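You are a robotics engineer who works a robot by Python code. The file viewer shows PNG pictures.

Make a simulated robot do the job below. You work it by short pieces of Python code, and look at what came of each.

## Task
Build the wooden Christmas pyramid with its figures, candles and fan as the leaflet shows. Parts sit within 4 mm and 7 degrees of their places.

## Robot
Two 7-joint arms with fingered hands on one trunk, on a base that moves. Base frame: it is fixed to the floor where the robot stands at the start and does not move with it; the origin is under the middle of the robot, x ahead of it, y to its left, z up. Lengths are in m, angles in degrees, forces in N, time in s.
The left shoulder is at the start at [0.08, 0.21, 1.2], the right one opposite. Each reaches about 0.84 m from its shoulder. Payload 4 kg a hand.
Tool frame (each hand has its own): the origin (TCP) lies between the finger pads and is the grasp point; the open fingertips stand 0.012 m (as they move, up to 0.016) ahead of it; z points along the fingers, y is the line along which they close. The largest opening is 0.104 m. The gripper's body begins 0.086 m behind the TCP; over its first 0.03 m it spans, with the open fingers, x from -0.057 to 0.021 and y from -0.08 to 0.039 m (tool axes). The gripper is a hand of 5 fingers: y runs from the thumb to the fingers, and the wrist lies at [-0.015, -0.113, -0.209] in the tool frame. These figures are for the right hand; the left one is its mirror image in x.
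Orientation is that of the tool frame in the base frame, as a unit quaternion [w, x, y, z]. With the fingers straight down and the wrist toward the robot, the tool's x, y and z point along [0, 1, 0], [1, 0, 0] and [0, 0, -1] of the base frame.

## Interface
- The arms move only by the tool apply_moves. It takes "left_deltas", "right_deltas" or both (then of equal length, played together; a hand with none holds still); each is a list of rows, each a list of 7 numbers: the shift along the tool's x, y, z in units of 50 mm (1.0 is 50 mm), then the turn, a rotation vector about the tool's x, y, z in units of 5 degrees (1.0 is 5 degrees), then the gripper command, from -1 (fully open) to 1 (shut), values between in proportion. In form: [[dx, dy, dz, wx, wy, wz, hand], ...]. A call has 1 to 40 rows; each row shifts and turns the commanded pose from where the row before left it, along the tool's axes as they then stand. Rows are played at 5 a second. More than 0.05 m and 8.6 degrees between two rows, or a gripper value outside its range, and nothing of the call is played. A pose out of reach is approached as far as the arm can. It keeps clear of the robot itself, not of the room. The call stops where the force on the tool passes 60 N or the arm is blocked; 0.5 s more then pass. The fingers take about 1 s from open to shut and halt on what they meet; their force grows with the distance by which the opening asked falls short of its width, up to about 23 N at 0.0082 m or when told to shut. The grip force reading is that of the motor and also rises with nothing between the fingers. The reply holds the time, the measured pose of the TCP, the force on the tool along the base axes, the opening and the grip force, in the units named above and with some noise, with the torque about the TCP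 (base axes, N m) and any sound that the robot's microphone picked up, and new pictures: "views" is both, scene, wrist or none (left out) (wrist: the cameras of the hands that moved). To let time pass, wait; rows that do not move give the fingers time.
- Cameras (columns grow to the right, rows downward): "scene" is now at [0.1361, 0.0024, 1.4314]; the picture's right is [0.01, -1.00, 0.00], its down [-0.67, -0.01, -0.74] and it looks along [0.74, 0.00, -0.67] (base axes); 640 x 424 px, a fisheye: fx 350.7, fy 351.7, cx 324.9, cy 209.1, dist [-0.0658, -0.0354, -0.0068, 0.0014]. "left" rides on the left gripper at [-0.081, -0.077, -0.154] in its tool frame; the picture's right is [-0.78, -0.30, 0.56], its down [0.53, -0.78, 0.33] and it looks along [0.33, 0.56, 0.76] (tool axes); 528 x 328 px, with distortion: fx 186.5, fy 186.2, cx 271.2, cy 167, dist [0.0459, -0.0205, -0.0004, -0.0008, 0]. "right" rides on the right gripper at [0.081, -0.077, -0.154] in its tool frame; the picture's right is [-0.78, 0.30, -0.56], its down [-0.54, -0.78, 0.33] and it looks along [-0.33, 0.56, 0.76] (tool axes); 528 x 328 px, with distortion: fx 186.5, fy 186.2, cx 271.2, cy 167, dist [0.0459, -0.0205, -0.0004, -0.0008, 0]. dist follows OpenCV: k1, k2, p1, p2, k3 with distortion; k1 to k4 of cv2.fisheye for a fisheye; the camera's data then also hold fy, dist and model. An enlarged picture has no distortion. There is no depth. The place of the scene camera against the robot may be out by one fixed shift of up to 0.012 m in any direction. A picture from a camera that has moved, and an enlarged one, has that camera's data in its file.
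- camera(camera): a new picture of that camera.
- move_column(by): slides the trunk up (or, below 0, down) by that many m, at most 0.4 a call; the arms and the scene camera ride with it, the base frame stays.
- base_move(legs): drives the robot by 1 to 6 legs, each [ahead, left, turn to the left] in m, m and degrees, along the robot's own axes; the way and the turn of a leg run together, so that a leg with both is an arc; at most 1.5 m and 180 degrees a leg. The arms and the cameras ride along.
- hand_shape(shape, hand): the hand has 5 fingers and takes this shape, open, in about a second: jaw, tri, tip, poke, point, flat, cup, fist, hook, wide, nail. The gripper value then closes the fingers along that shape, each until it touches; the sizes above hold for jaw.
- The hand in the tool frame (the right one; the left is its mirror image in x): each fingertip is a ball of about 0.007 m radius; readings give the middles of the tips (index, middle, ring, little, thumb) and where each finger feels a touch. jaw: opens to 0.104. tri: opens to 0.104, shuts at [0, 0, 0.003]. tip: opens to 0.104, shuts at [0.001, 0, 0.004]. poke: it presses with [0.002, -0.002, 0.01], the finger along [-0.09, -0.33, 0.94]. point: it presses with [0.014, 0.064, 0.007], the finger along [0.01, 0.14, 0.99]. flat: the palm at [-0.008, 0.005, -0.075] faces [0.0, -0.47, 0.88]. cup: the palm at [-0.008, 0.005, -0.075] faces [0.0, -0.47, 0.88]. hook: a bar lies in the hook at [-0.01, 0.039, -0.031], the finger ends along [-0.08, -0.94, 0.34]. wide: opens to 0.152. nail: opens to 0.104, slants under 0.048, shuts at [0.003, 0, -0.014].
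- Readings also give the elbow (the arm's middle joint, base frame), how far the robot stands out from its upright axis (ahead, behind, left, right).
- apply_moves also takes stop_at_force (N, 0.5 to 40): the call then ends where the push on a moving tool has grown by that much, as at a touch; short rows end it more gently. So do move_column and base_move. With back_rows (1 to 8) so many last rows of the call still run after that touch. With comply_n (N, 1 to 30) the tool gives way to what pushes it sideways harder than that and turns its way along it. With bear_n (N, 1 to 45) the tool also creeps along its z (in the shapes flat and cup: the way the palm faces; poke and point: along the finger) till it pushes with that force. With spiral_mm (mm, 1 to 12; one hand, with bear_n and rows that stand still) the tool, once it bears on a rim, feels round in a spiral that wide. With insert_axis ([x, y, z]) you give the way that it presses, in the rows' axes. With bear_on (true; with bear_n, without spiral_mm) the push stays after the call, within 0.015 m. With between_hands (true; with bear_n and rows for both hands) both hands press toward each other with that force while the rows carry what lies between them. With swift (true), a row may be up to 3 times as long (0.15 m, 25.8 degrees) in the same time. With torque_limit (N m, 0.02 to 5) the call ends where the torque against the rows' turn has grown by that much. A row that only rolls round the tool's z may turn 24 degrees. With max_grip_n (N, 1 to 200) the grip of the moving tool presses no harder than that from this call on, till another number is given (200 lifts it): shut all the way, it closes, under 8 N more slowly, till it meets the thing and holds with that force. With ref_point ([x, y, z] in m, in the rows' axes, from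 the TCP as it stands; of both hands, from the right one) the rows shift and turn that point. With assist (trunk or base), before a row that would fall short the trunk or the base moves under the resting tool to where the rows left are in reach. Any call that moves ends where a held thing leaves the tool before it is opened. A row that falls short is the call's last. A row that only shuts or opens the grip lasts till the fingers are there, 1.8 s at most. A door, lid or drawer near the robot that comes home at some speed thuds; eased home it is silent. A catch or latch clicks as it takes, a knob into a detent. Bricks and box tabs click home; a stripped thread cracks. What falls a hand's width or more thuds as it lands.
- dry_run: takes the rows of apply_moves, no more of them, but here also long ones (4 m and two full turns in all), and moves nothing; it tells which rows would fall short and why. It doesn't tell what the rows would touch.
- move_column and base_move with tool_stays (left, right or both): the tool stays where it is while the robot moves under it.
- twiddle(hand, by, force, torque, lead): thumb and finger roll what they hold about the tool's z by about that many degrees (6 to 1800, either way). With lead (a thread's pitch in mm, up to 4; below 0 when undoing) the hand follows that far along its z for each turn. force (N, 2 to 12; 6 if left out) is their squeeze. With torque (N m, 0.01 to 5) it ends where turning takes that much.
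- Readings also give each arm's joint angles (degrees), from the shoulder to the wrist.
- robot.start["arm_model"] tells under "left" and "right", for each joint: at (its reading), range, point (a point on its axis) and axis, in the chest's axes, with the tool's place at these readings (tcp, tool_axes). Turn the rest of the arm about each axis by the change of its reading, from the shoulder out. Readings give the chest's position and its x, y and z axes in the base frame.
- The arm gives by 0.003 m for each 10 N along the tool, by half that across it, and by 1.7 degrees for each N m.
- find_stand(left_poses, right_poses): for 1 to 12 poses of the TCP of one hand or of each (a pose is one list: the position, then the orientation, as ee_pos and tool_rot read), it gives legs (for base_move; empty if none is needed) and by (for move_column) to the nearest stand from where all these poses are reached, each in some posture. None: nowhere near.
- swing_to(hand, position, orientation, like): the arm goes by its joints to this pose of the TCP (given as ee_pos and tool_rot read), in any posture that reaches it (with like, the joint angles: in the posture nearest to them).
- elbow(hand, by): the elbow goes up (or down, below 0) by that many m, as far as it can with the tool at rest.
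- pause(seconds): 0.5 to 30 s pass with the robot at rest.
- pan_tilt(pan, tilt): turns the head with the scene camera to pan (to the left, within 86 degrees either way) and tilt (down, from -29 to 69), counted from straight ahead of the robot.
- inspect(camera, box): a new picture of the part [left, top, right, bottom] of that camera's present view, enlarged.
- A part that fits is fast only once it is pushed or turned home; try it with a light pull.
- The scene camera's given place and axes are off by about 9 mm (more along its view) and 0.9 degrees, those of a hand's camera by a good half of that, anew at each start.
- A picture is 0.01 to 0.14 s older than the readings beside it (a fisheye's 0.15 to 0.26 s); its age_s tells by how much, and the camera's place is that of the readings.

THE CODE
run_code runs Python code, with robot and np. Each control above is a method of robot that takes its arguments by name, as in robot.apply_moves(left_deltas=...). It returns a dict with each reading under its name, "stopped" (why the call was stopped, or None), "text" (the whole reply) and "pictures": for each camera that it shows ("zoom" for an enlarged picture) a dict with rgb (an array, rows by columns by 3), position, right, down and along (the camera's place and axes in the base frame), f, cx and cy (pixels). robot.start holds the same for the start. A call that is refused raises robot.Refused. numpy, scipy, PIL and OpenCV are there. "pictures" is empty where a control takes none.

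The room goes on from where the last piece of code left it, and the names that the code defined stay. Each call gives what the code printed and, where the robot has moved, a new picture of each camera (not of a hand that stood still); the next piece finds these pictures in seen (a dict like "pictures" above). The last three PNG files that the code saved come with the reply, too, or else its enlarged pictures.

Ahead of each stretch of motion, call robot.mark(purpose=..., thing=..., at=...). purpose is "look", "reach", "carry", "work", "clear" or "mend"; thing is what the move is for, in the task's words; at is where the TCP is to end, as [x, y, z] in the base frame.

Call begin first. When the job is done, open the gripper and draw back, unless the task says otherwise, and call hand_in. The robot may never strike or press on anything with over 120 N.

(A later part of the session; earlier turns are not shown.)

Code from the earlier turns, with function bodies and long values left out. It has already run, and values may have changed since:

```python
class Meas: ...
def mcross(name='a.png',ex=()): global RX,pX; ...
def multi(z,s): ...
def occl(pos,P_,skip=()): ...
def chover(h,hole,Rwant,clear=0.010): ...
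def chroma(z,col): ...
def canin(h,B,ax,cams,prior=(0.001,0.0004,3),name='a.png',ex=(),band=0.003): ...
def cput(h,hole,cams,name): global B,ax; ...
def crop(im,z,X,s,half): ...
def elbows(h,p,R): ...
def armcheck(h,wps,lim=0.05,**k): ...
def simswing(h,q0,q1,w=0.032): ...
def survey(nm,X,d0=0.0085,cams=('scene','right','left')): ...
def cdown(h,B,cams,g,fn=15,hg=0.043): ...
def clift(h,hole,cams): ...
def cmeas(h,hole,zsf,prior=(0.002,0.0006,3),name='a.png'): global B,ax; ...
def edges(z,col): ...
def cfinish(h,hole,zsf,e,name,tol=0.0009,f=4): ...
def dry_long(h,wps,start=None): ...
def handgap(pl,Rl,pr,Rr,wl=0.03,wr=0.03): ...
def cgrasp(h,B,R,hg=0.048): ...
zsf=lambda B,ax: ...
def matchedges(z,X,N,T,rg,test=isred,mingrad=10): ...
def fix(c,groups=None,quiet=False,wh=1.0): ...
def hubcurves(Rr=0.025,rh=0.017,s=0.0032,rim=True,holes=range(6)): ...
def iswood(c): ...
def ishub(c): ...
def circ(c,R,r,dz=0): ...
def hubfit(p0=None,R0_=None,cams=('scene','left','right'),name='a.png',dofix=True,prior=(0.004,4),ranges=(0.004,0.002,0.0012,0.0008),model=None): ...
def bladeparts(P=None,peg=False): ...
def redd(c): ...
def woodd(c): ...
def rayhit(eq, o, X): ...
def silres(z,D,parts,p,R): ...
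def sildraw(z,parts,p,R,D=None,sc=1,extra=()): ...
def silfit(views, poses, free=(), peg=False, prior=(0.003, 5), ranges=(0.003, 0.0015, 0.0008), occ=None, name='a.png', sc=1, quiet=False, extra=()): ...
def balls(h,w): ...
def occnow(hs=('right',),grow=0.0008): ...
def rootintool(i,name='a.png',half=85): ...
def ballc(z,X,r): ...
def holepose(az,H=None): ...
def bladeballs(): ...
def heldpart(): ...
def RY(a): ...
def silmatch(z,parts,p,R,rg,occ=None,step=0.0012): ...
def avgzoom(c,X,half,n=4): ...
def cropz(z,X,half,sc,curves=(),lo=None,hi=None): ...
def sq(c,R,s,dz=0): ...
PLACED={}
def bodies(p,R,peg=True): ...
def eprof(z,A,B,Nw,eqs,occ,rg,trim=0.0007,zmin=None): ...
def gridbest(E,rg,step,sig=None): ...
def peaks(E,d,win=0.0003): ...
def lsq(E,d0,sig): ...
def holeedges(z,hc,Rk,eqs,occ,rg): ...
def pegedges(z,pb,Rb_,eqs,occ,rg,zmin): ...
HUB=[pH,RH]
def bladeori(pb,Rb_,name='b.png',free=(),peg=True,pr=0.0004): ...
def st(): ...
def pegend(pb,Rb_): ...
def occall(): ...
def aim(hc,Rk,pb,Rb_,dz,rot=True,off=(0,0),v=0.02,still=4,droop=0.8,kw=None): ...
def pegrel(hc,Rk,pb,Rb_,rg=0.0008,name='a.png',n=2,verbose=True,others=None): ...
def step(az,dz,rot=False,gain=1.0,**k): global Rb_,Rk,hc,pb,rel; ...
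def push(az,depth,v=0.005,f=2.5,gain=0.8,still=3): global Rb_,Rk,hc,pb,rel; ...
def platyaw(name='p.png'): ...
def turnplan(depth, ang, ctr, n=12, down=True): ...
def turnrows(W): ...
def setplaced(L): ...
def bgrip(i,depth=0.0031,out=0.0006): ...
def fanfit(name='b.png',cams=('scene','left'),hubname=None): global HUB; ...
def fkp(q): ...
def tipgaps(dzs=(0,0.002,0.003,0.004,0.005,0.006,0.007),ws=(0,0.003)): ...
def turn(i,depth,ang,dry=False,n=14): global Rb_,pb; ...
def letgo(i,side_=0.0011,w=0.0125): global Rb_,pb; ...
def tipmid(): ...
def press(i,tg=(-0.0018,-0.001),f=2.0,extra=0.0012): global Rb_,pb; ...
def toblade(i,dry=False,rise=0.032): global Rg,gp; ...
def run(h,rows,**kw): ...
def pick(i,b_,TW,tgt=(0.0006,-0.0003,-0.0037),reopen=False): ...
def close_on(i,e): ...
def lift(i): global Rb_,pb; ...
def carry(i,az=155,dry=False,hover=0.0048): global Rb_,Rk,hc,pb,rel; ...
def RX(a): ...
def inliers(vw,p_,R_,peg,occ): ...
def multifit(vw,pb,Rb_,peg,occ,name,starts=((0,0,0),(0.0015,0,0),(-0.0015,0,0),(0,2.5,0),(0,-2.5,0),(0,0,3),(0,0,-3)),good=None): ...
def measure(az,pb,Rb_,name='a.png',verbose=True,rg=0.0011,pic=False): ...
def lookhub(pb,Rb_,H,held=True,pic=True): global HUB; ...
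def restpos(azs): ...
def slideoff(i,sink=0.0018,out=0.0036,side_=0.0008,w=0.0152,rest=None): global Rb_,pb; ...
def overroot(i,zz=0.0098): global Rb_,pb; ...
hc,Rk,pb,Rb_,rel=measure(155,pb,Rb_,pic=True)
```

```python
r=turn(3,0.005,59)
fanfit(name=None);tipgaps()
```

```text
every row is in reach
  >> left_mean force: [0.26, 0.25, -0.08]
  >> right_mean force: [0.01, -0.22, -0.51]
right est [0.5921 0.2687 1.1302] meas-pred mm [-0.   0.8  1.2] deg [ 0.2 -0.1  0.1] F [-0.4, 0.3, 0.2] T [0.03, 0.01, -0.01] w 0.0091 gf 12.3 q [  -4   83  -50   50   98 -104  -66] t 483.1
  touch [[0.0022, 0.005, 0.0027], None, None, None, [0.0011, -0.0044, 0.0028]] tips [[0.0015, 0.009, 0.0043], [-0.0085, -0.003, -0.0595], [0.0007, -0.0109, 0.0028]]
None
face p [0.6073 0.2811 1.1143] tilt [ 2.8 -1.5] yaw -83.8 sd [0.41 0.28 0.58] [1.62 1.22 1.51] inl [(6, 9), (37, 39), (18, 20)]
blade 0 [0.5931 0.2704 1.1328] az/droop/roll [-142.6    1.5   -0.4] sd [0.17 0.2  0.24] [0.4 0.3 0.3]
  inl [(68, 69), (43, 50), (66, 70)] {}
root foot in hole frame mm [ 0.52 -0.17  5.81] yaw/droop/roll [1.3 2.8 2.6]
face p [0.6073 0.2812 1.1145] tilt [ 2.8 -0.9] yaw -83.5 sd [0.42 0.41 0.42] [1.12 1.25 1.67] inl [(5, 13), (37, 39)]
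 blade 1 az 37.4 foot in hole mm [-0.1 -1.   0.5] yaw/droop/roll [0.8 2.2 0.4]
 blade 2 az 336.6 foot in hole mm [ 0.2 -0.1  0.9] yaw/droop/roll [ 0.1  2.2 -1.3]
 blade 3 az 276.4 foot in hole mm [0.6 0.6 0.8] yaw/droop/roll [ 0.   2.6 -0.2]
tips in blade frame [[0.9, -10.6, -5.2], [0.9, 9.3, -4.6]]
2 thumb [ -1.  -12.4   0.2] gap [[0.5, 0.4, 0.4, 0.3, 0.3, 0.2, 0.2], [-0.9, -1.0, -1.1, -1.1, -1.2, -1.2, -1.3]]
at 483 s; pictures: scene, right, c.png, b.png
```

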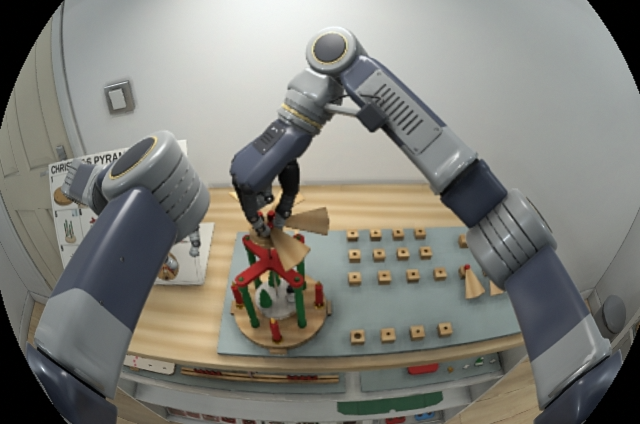

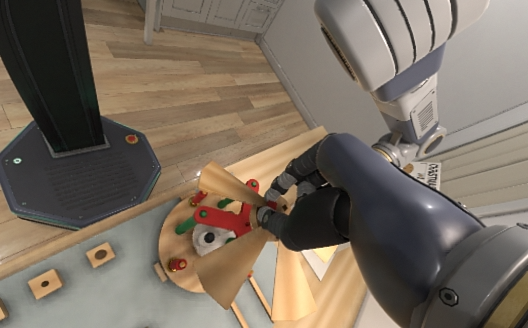

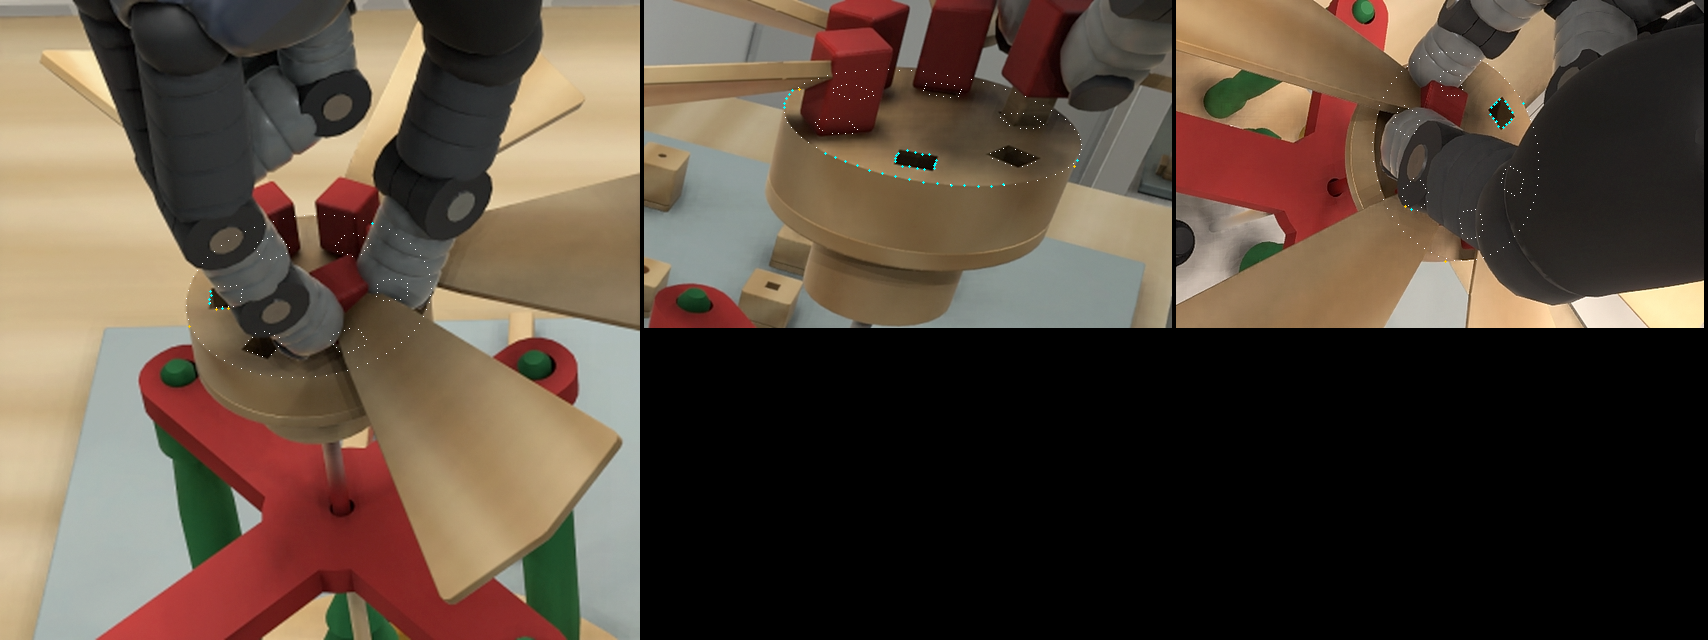

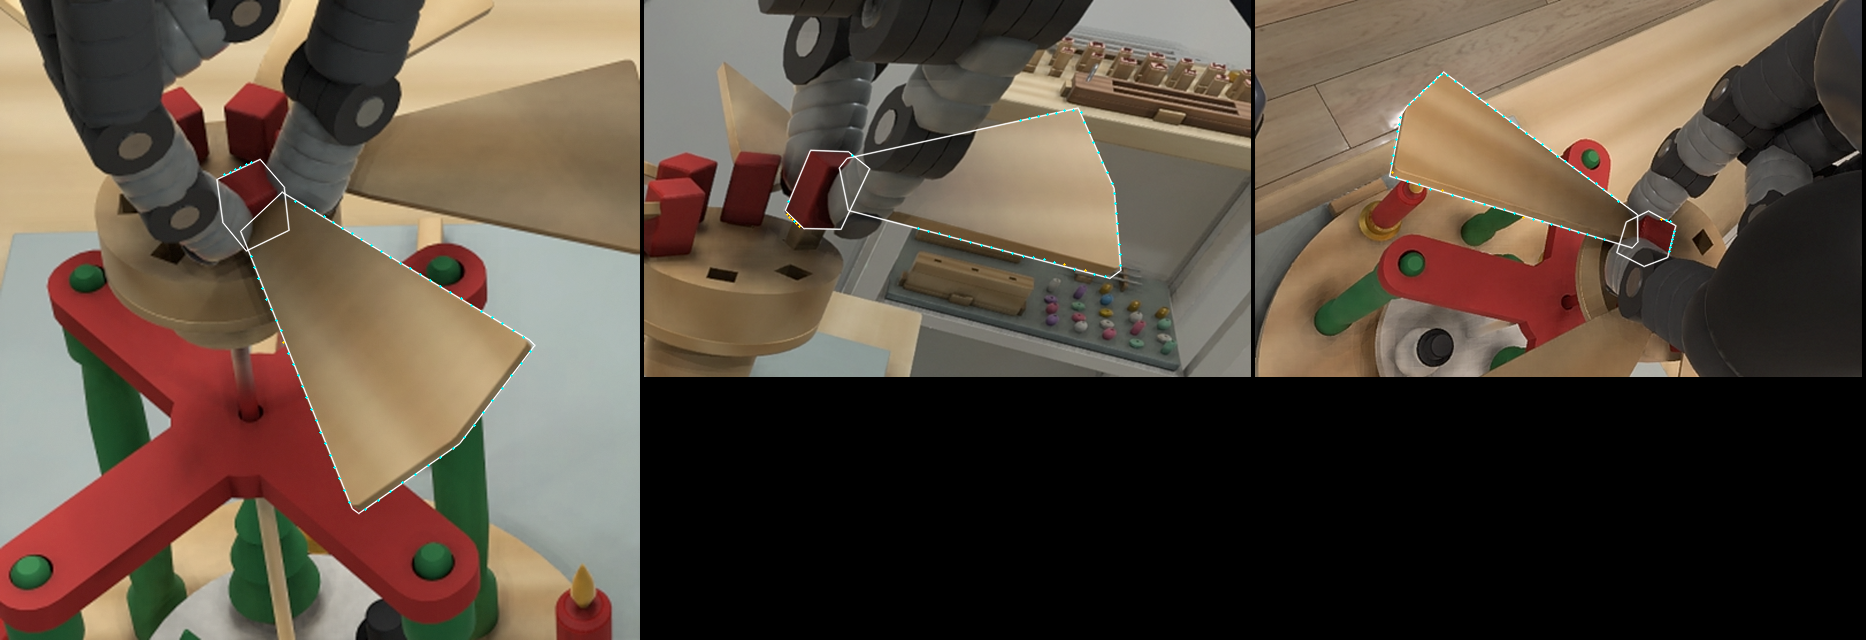

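```python
r=slideoff(3,sink=0.0022)
```

```text
to rest [0.9 2.1 0.1]
  >> left_mean force: [-0.14, 0.36, 0.24]
  >> right_mean force: [0.12, 0.3, -0.05]
right est [0.5892 0.2652 1.1285] meas-pred mm [0.1 0.4 0.8] deg [0.1 0.  0. ] F [-0.5, 0.2, -0.2] T [0.0, 0.03, 0.02] w 0.0165 gf 0.0 q [  -3   82  -50   52   98 -104  -65] t 485.1
touch None [[0.0017, 0.0149, 0.004], [0.0001, -0.015, 0.0032]]
face p [0.6072 0.2786 1.1145] tilt [ 2.6 -2.5] yaw -84.1 sd [0.42 0.29 0.27] [0.79 1.1  1.4 ] inl [(4, 6), (38, 39), (19, 26)]
blade 0 [0.5922 0.2677 1.1306] az/droop/roll [-144.4    3.9   -0.8] sd [0.15 0.16 0.16] [0.4 0.2 0.2]
  inl [(75, 75), (58, 64), (77, 79)] {}
root foot in hole frame mm [ 0.72 -0.34  3.52] yaw/droop/roll [-0.2  4.5  2.8]
face p [0.6071 0.2788 1.1146] tilt [ 2.4 -2.6] yaw -84.3 sd [0.52 0.85 0.47] [0.84 1.19 1.87] inl [(4, 7), (38, 39)]
 blade 1 az 36.8 foot in hole mm [-0.  -0.8  0.5] yaw/droop/roll [0.8 2.3 0.3]
 blade 2 az 335.9 foot in hole mm [ 0.3 -0.   0.8] yaw/droop/roll [ 0.   2.5 -1.2]
 blade 3 az 275.7 foot in hole mm [0.6 0.3 0.9] yaw/droop/roll [ 0.1  2.6 -0.9]
tips in blade frame [[4.2, -17.0, -3.9], [2.9, 12.9, -4.4]]
2 thumb [  3.3 -12.7  -1.4] gap [[0.8]]
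at 485 s; pictures: scene, right, c.png, b.png
```

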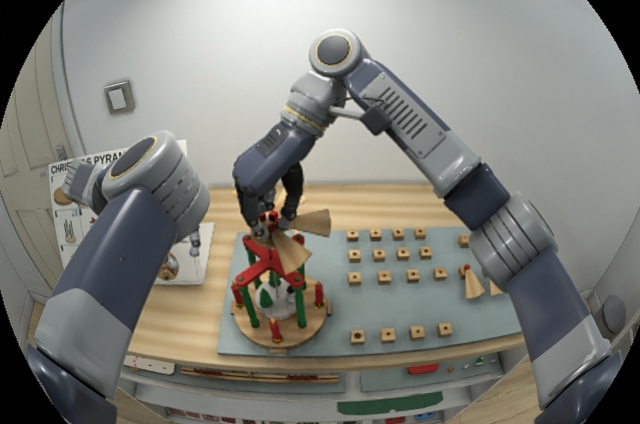

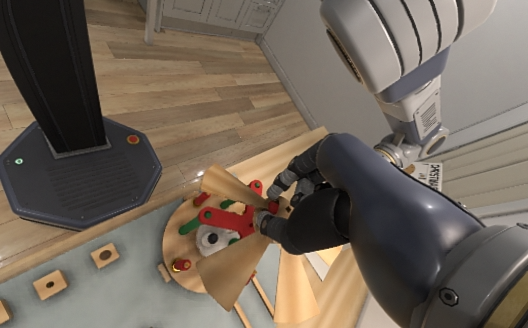

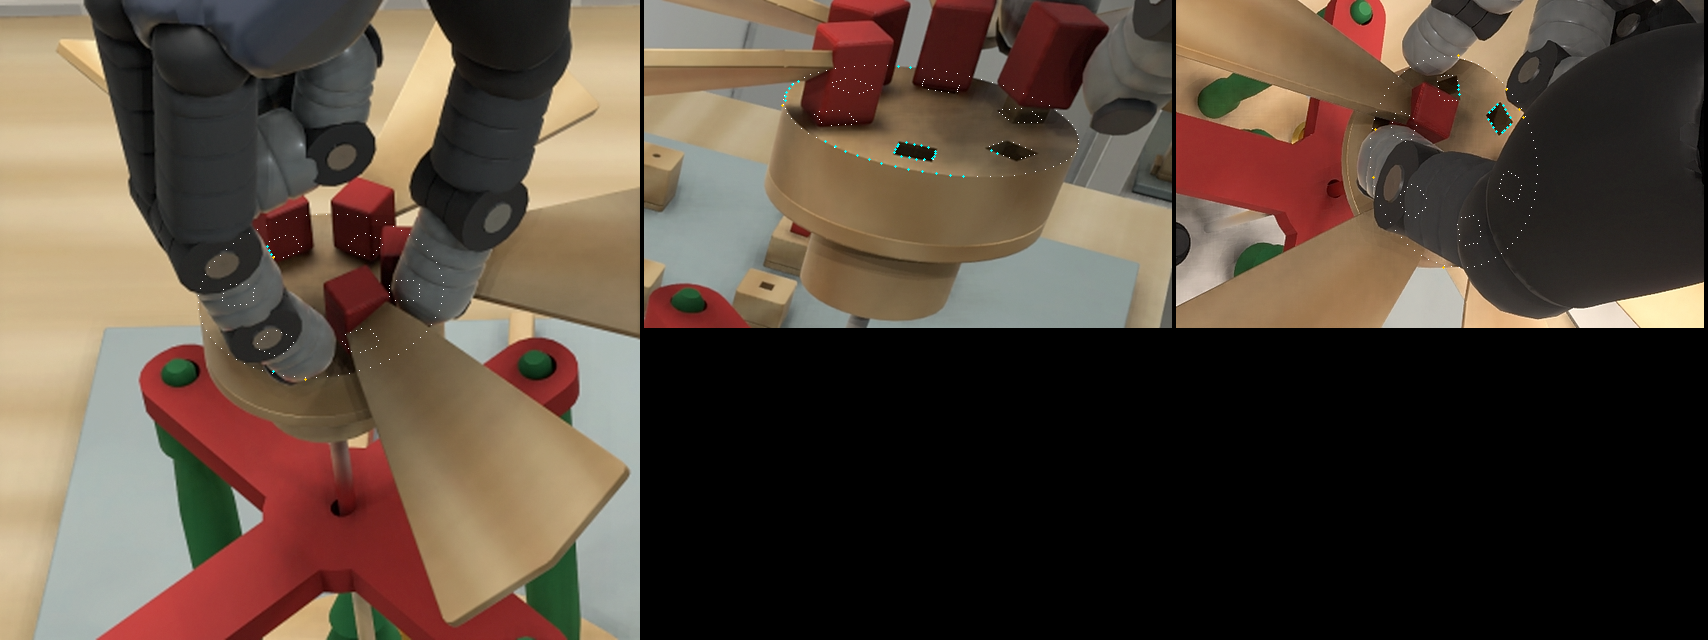

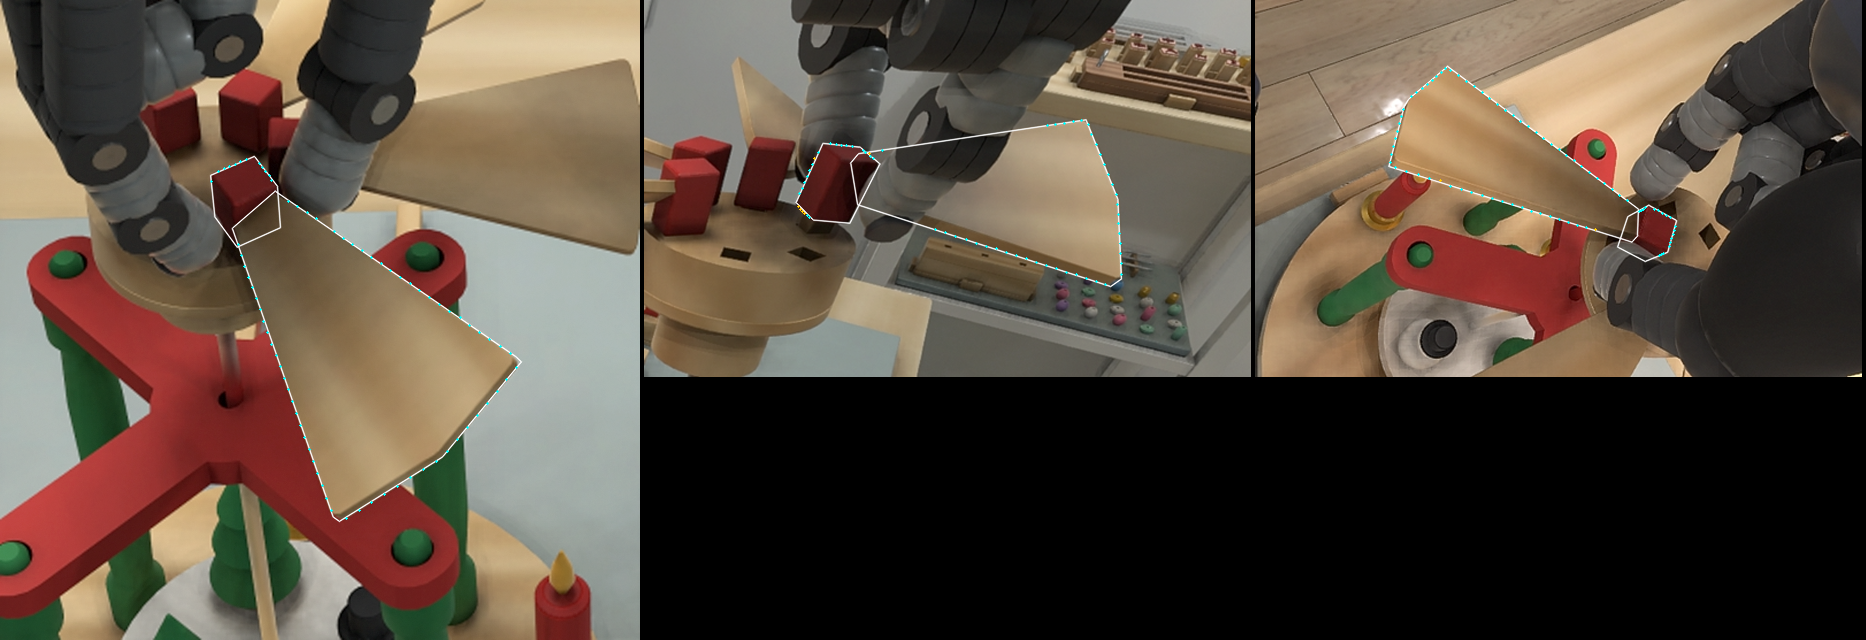

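```python
r=overroot(3)
```

```text
>> left_mean force: [-0.09, -0.27, -0.19]
  >> right_mean force: [0.0, 0.18, -0.24]
right est [0.597  0.2654 1.144 ] meas-pred mm [0.2 1.4 0.4] deg [ 0.1  0.  -0. ] F [0.7, -0.1, 0.3] T [-0.03, 0.02, -0.01] w 0.0003 gf 12.1 q [  -4   85  -49   49   98 -105  -66] t 487.4
face p [0.6071 0.2786 1.1145] tilt [ 2.4 -2.6] yaw -84.5 sd [0.24 0.24 0.22] [0.66 0.69 1.04] inl [(39, 39), (64, 65), (6, 8)]
blade 0 [0.5922 0.2678 1.1305] az/droop/roll [-144.4    3.9   -0.7] sd [0.13 0.14 0.14] [0.4 0.2 0.2]
  inl [(80, 83), (94, 99), (75, 77)] {}
root foot in hole frame mm [ 0.62 -0.17  3.58] yaw/droop/roll [0.3 4.3 2.8]
tips [[-3.0, -1.8, 10.6], [-4.9, 8.4, 11.5]]
at 487 s; pictures: scene, right, c.png, b.png
```

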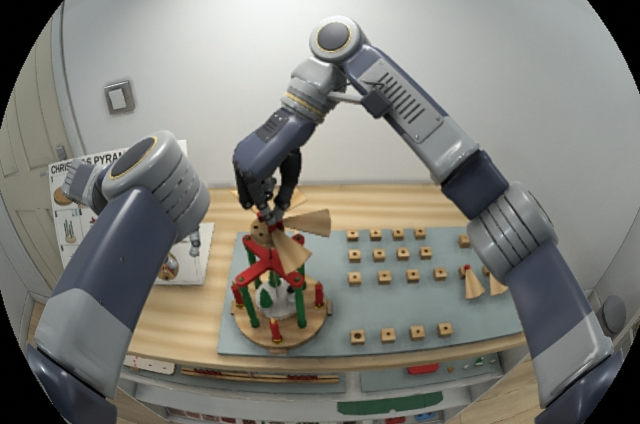

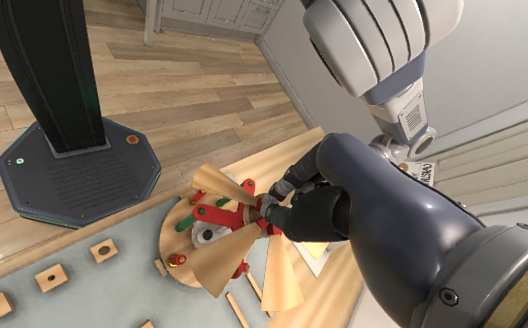

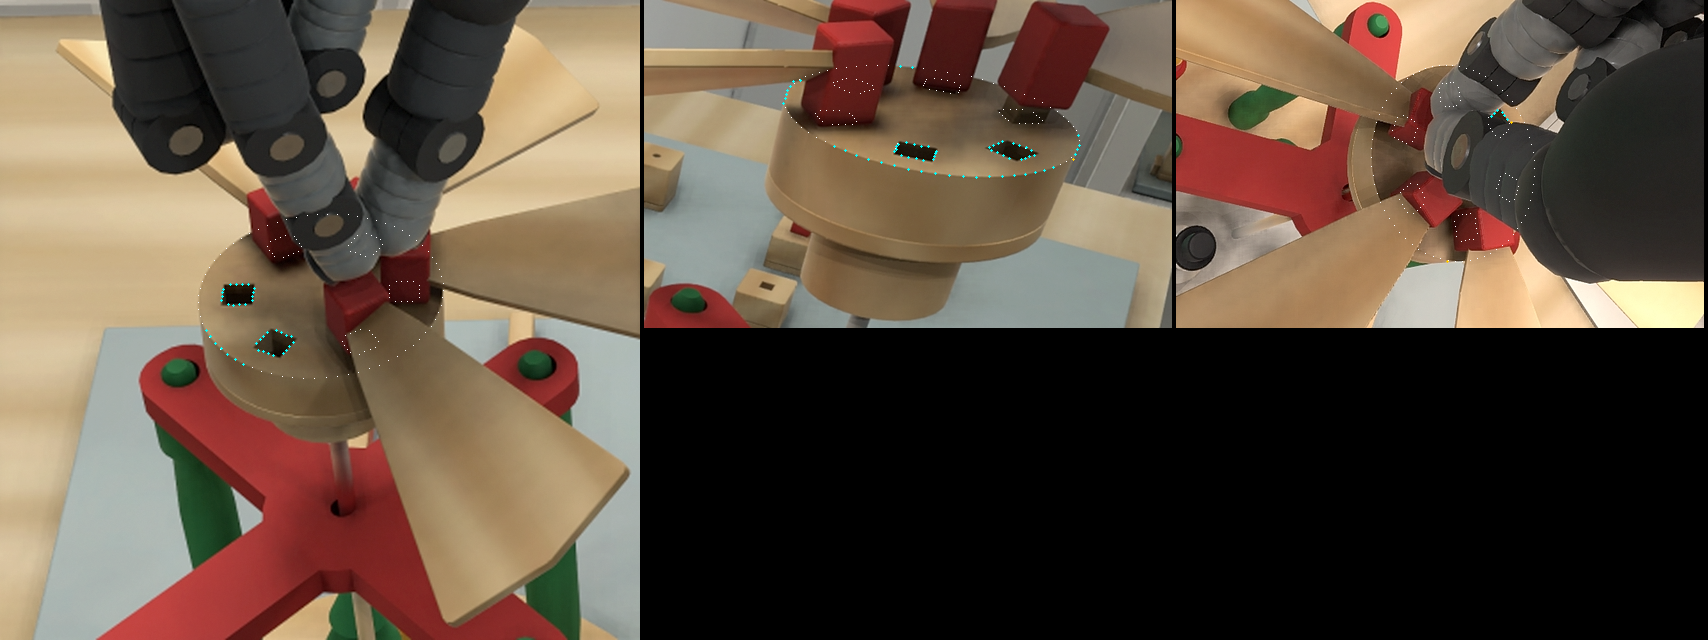

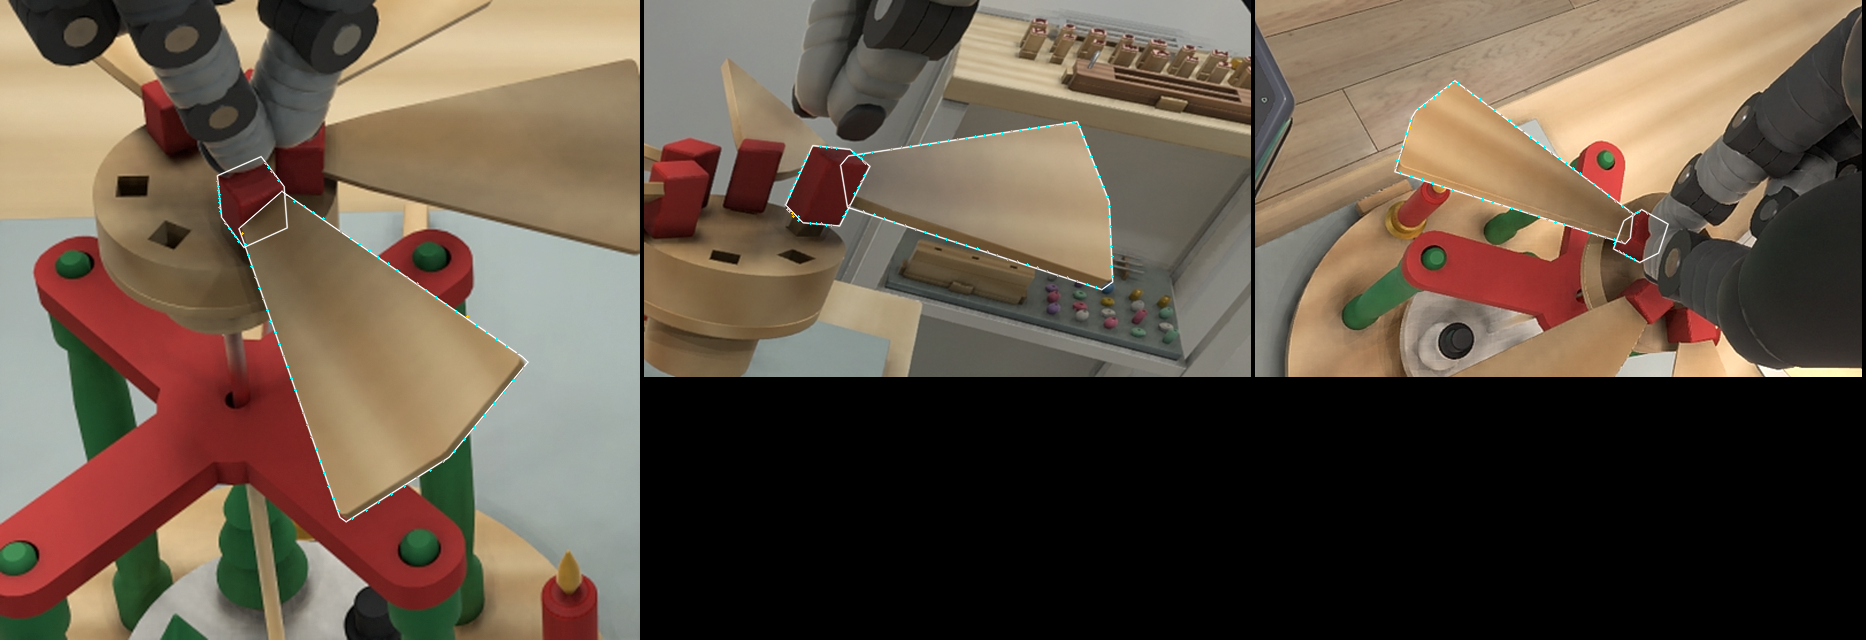

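```python
r=press(3,tg=(-0.0008,-0.003))
fanfit(name=None)
```

```text
tips [[-3.0, -1.8, 10.6], [-4.9, 8.4, 11.5]]
proud 3.0 [-2.3753 -0.1539 -2.974 ] [-0.4961  0.142  -7.9018]
  >> left_mean force: [0.35, -0.38, 0.04]
  >> right_mean force: [-0.27, 0.25, 1.1]
right est [0.5965 0.2661 1.1369] meas-pred mm [-0.   1.2  1.9] deg [0.1 0.  0. ] F [0.6, -0.2, 0.8] T [0.0, 0.04, 0.0] w 0.0003 gf 12.0 q [  -4   84  -49   49   97 -105  -66] t 489.3
None
face p [0.6074 0.2793 1.1145] tilt [ 0.9 -3.3] yaw -84.7 sd [0.27 0.23 0.22] [0.66 0.67 1.07] inl [(39, 41), (59, 61), (9, 12)]
blade 0 [0.5931 0.2683 1.1271] az/droop/roll [-144.6    3.5   -2.6] sd [0.14 0.18 0.24] [0.4 0.3 0.2]
  inl [(69, 72), (67, 70), (67, 68)] {}
root foot in hole frame mm [0.28 0.14 0.71] yaw/droop/roll [0.3 2.4 0.7]
face p [0.6075 0.2793 1.1145] tilt [ 0.9 -3.4] yaw -84.6 sd [0.28 0.27 0.23] [0.67 0.69 1.18] inl [(38, 39), (57, 59)]
 blade 1 az 35.6 foot in hole mm [-0.7 -1.9  0.4] yaw/droop/roll [ 0.   3.6 -2.1]
 blade 2 az 335.9 foot in hole mm [0.3 0.  0.8] yaw/droop/roll [ 0.3  2.1 -1.2]
 blade 3 az 275.6 foot in hole mm [0.4 0.3 1. ] yaw/droop/roll [ 0.2  2.4 -1.5]
at 489 s; pictures: scene, right, c.png, b.png
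```

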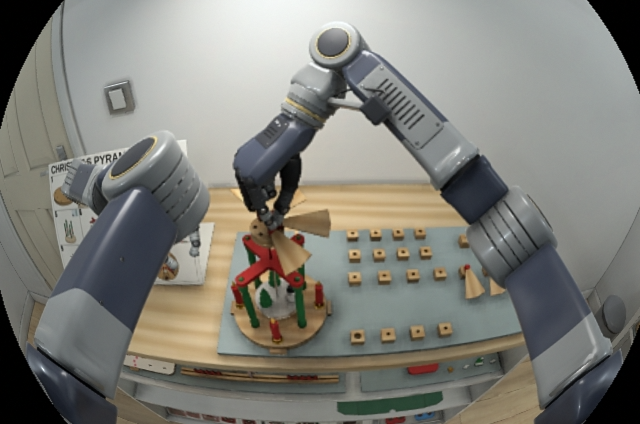

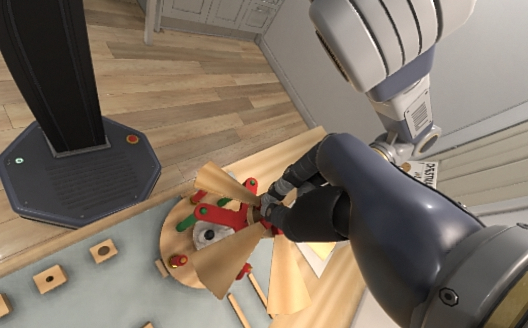

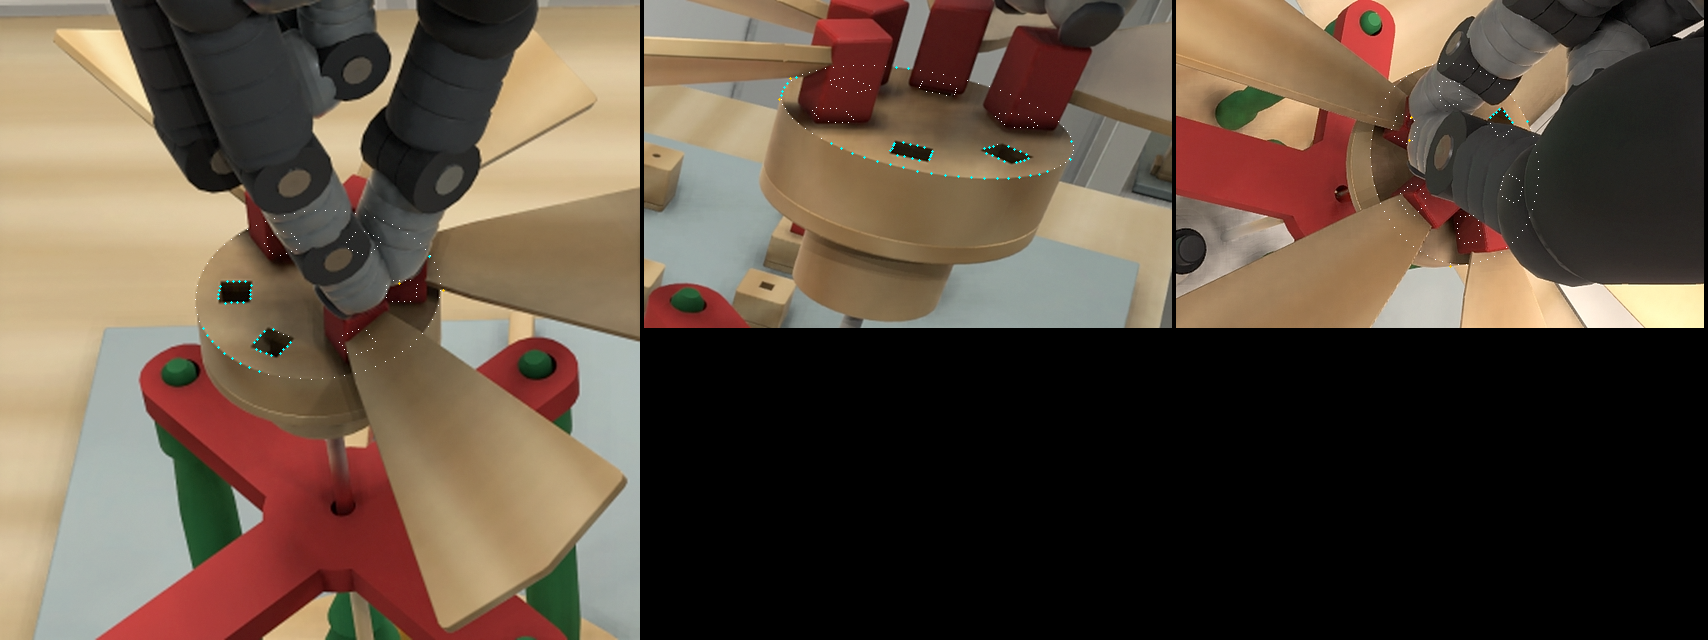

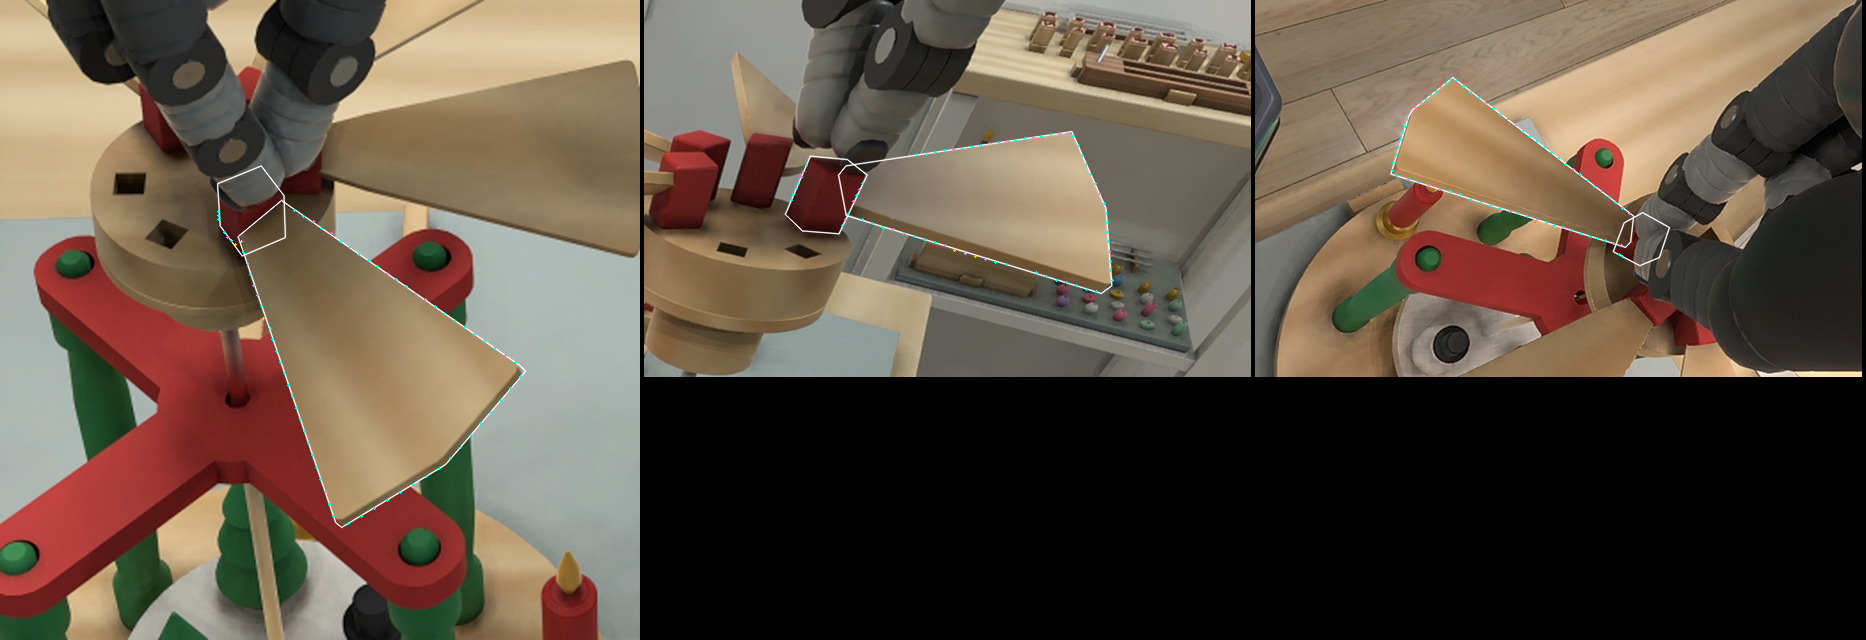

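```python
setplaced(list(PLACED.values())+[(pb,Rb_)])
print(toblade(4,dry=True))
```

```text
clear mm (row,ball): {'fan2r': (5, 1, 16), 'fan3r': (6, 1, 0), 'fan2m': (8, 1, 16), 'fan2h': (8, 1, 16), 'fan2l': (9, 1, 16), 'fan3h': (10, 1, 16), 'fan3m': (10, 1, 0), 'fan3l': (11, 1, 0), 'hub': (15, 1, 16), 'fan1r': (17, 1, 16), 'bl5': (20, 16, 17), 'fan1l': (21, 1, 16), 'fan1m': (23, 1, 16), 'fan1h': (25, 1, 16), 'fan0r': (26, 1, 16), 'mat': (26, 16, 0)} q end [ 36.  66. -53.  39.  83. -97. -96.]
every row is in reach
None
at 489 s; pictures: scene
```

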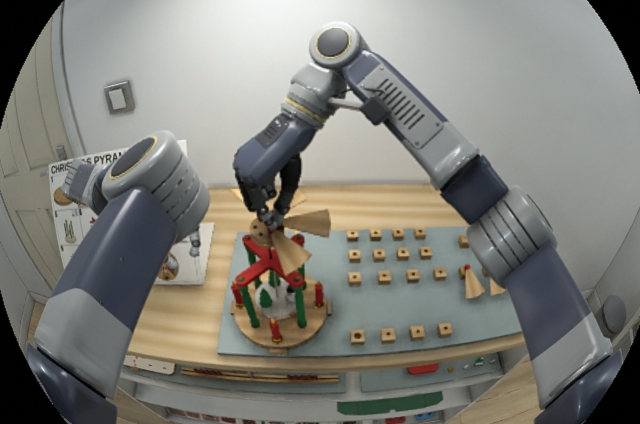

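```python
b_,TW=toblade(4)
fix('left',quiet=True);fanfit()
```

```text
clear mm (row,ball): {'fan2r': (5, 1, 16), 'fan3r': (6, 1, 0), 'fan2m': (8, 1, 16), 'fan2h': (8, 1, 16), 'fan2l': (9, 1, 16), 'fan3h': (10, 1, 16), 'fan3m': (10, 1, 0), 'fan3l': (11, 1, 0), 'hub': (15, 1, 16), 'fan1r': (17, 1, 16), 'bl5': (20, 16, 17), 'fan1l': (21, 1, 16), 'fan1m': (23, 1, 16), 'fan1h': (25, 1, 16), 'fan0r': (26, 1, 16), 'mat': (26, 16, 0)} q end [ 36.  66. -53.  39.  83. -97. -96.]
every row is in reach
  >> left_mean force: [-0.02, 0.08, 0.0]
  >> right_mean force: [0.27, -0.09, 0.06]
right est [ 0.6891 -0.1     0.9308] meas-pred mm [ 1.5 -0.5 -1.8] deg [-0.   0.1  0.2] F [-0.7, 0.0, -0.3] T [0.01, -0.01, -0.02] w 0.0233 gf 0.1 q [ 37  66 -53  40  84 -97 -96] t 493.8
None
blade 0 [ 0.6877 -0.1     0.9231] az/droop/roll [-177.2    2.6    0.4] sd [0.14 0.15 0.24] [0.5 0.3 0.2]
  inl [(79, 88), (83, 88)] {}
tips in blade frame mm [[-2.4, -18.4, 3.7], [-2.0, 17.4, 5.8]]
face p [0.6073 0.279  1.1144] tilt [ 1.5 -3.6] yaw -84.3 sd [0.21 0.24 0.21] [0.65 0.59 1.  ] inl [(52, 52), (74, 89)]
 blade 1 az 35.9 foot in hole mm [0.3 0.1 0.8] yaw/droop/roll [ 0.   2.4 -0.1]
 blade 2 az 335.8 foot in hole mm [0.3 0.1 1. ] yaw/droop/roll [-0.   2.2 -1.2]
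 blade 3 az 275.6 foot in hole mm [0.4 0.2 1.2] yaw/droop/roll [ 0.   2.4 -1.4]
 blade 4 az 215.5 foot in hole mm [ 0.4 -0.1  0.8] yaw/droop/roll [0.  2.6 0.9]
at 494 s; pictures: scene, right, a.png, b.png
```

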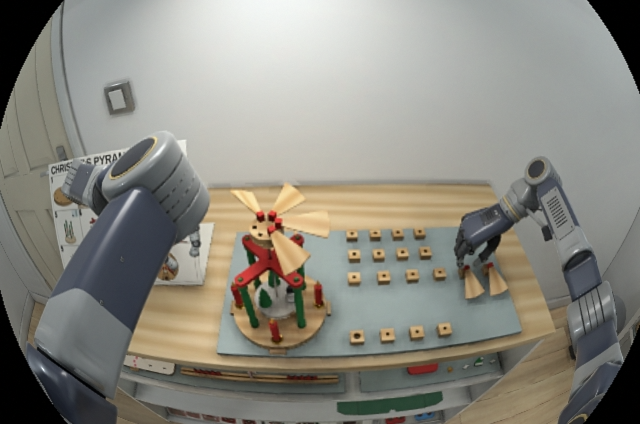

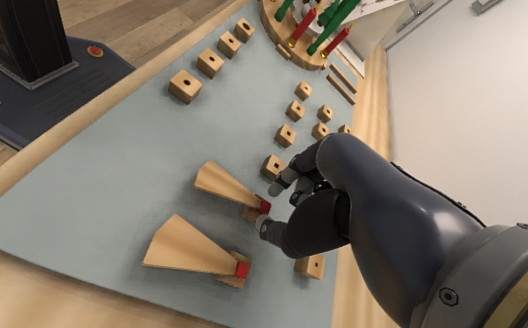

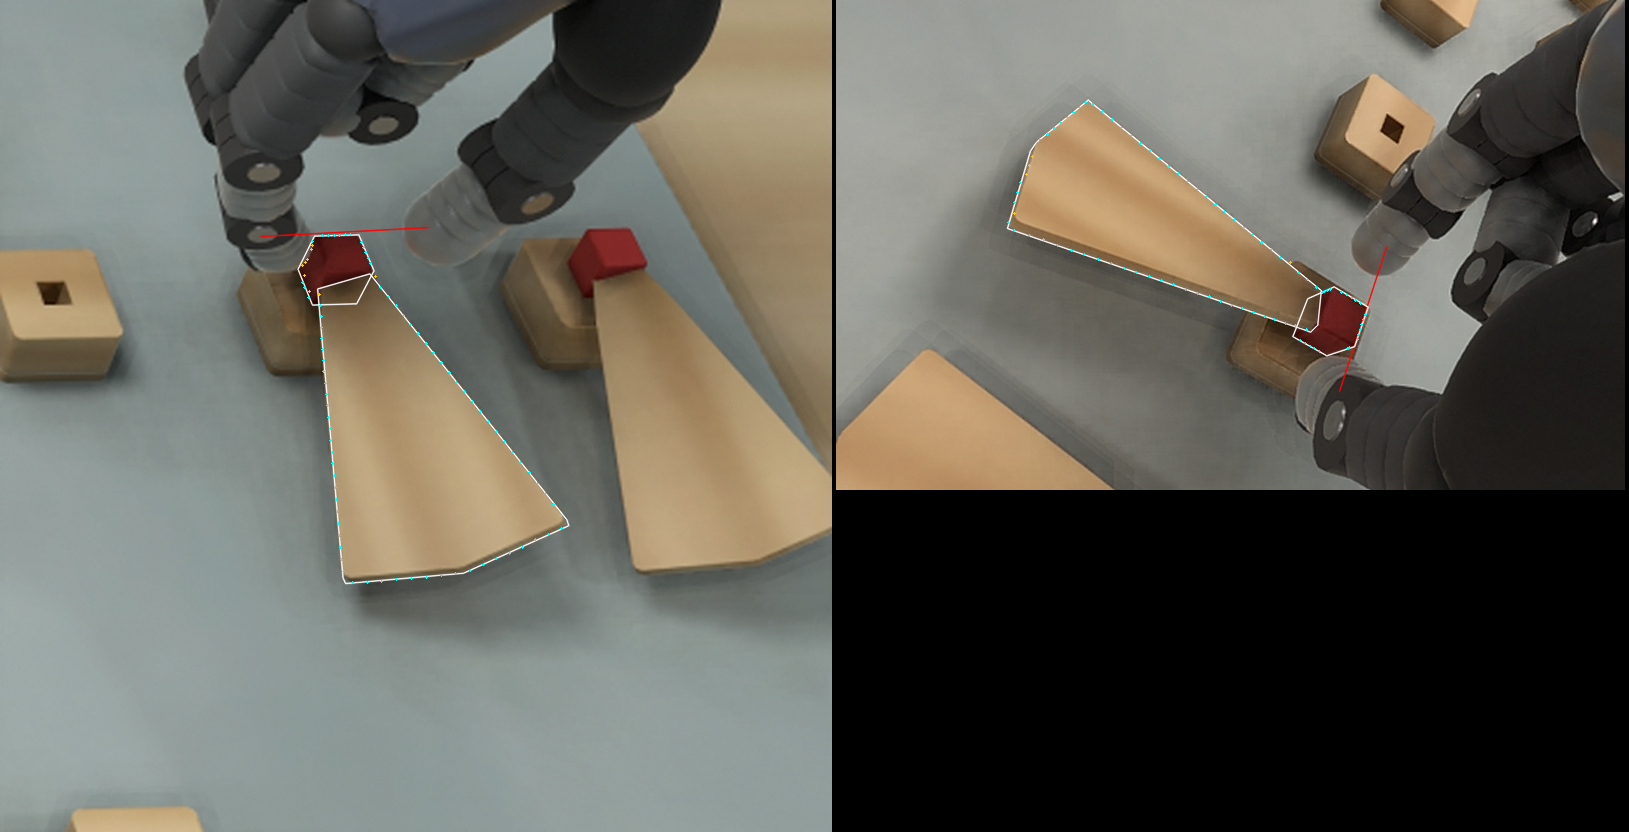

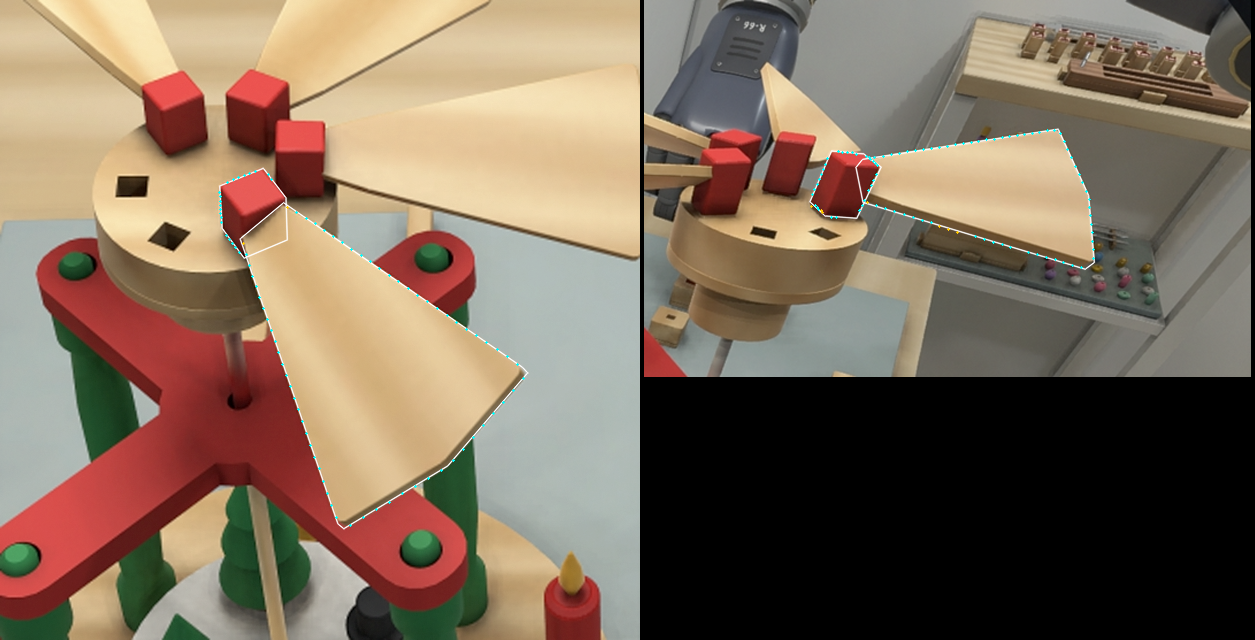

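```python
b2=pick(4,b_,TW)
print(b2 is not None)
```

```text
>> left_mean force: [0.01, 0.39, -0.04]
  >> right_mean force: [0.1, -0.34, -0.35]
right est [ 0.6866 -0.1002  0.9224] meas-pred mm [-0.8  0.5  0.3] deg [-0.1  0.1  0.1] F [0.0, -0.5, -0.4] T [0.0, 0.03, 0.02] w 0.0169 gf 0.2 q [ 37  65 -53  41  83 -96 -96] t 495.0
blade 0 [ 0.6877 -0.1     0.9233] az/droop/roll [-177.2    2.6    0.6] sd [0.13 0.16 0.26] [0.5 0.3 0.2]
  inl [(79, 82), (77, 79)] {}
tips in blade frame mm [[1.5, -17.3, -2.7], [1.1, 14.5, -2.6]]
left to correct [-0.2  1.1 -1. ]
  >> left_mean force: [0.18, 0.09, -0.17]
  >> right_mean force: [0.04, 1.02, 0.09]
right est [ 0.6865 -0.101   0.9218] meas-pred mm [-0.5  0.3  1. ] deg [0.1 0.1 0.1] F [0.3, 1.2, 0.0] T [0.02, -0.02, -0.03] w 0.0114 gf 11.3 q [ 37  65 -53  40  83 -96 -96] t 496.9
  touch [[0.001, 0.005, 0.003], None, None, None, [-0.0001, -0.0053, 0.0016]] tips [[0.0006, 0.0089, 0.0026], [-0.0083, -0.0029, -0.0567], [-0.0002, -0.0113, 0.0025]]
blade 0 [ 0.6881 -0.1003  0.923 ] az/droop/roll [-176.2    2.2   -1. ] sd [0.15 0.24 0.3 ] [0.6 0.4 0.3]
  inl [(65, 67), (66, 69)] {}
tips in blade frame mm [[1.8, -10.1, -3.7], [1.3, 10.2, -3.3]]
True
at 497 s; pictures: scene, right, a.png
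```

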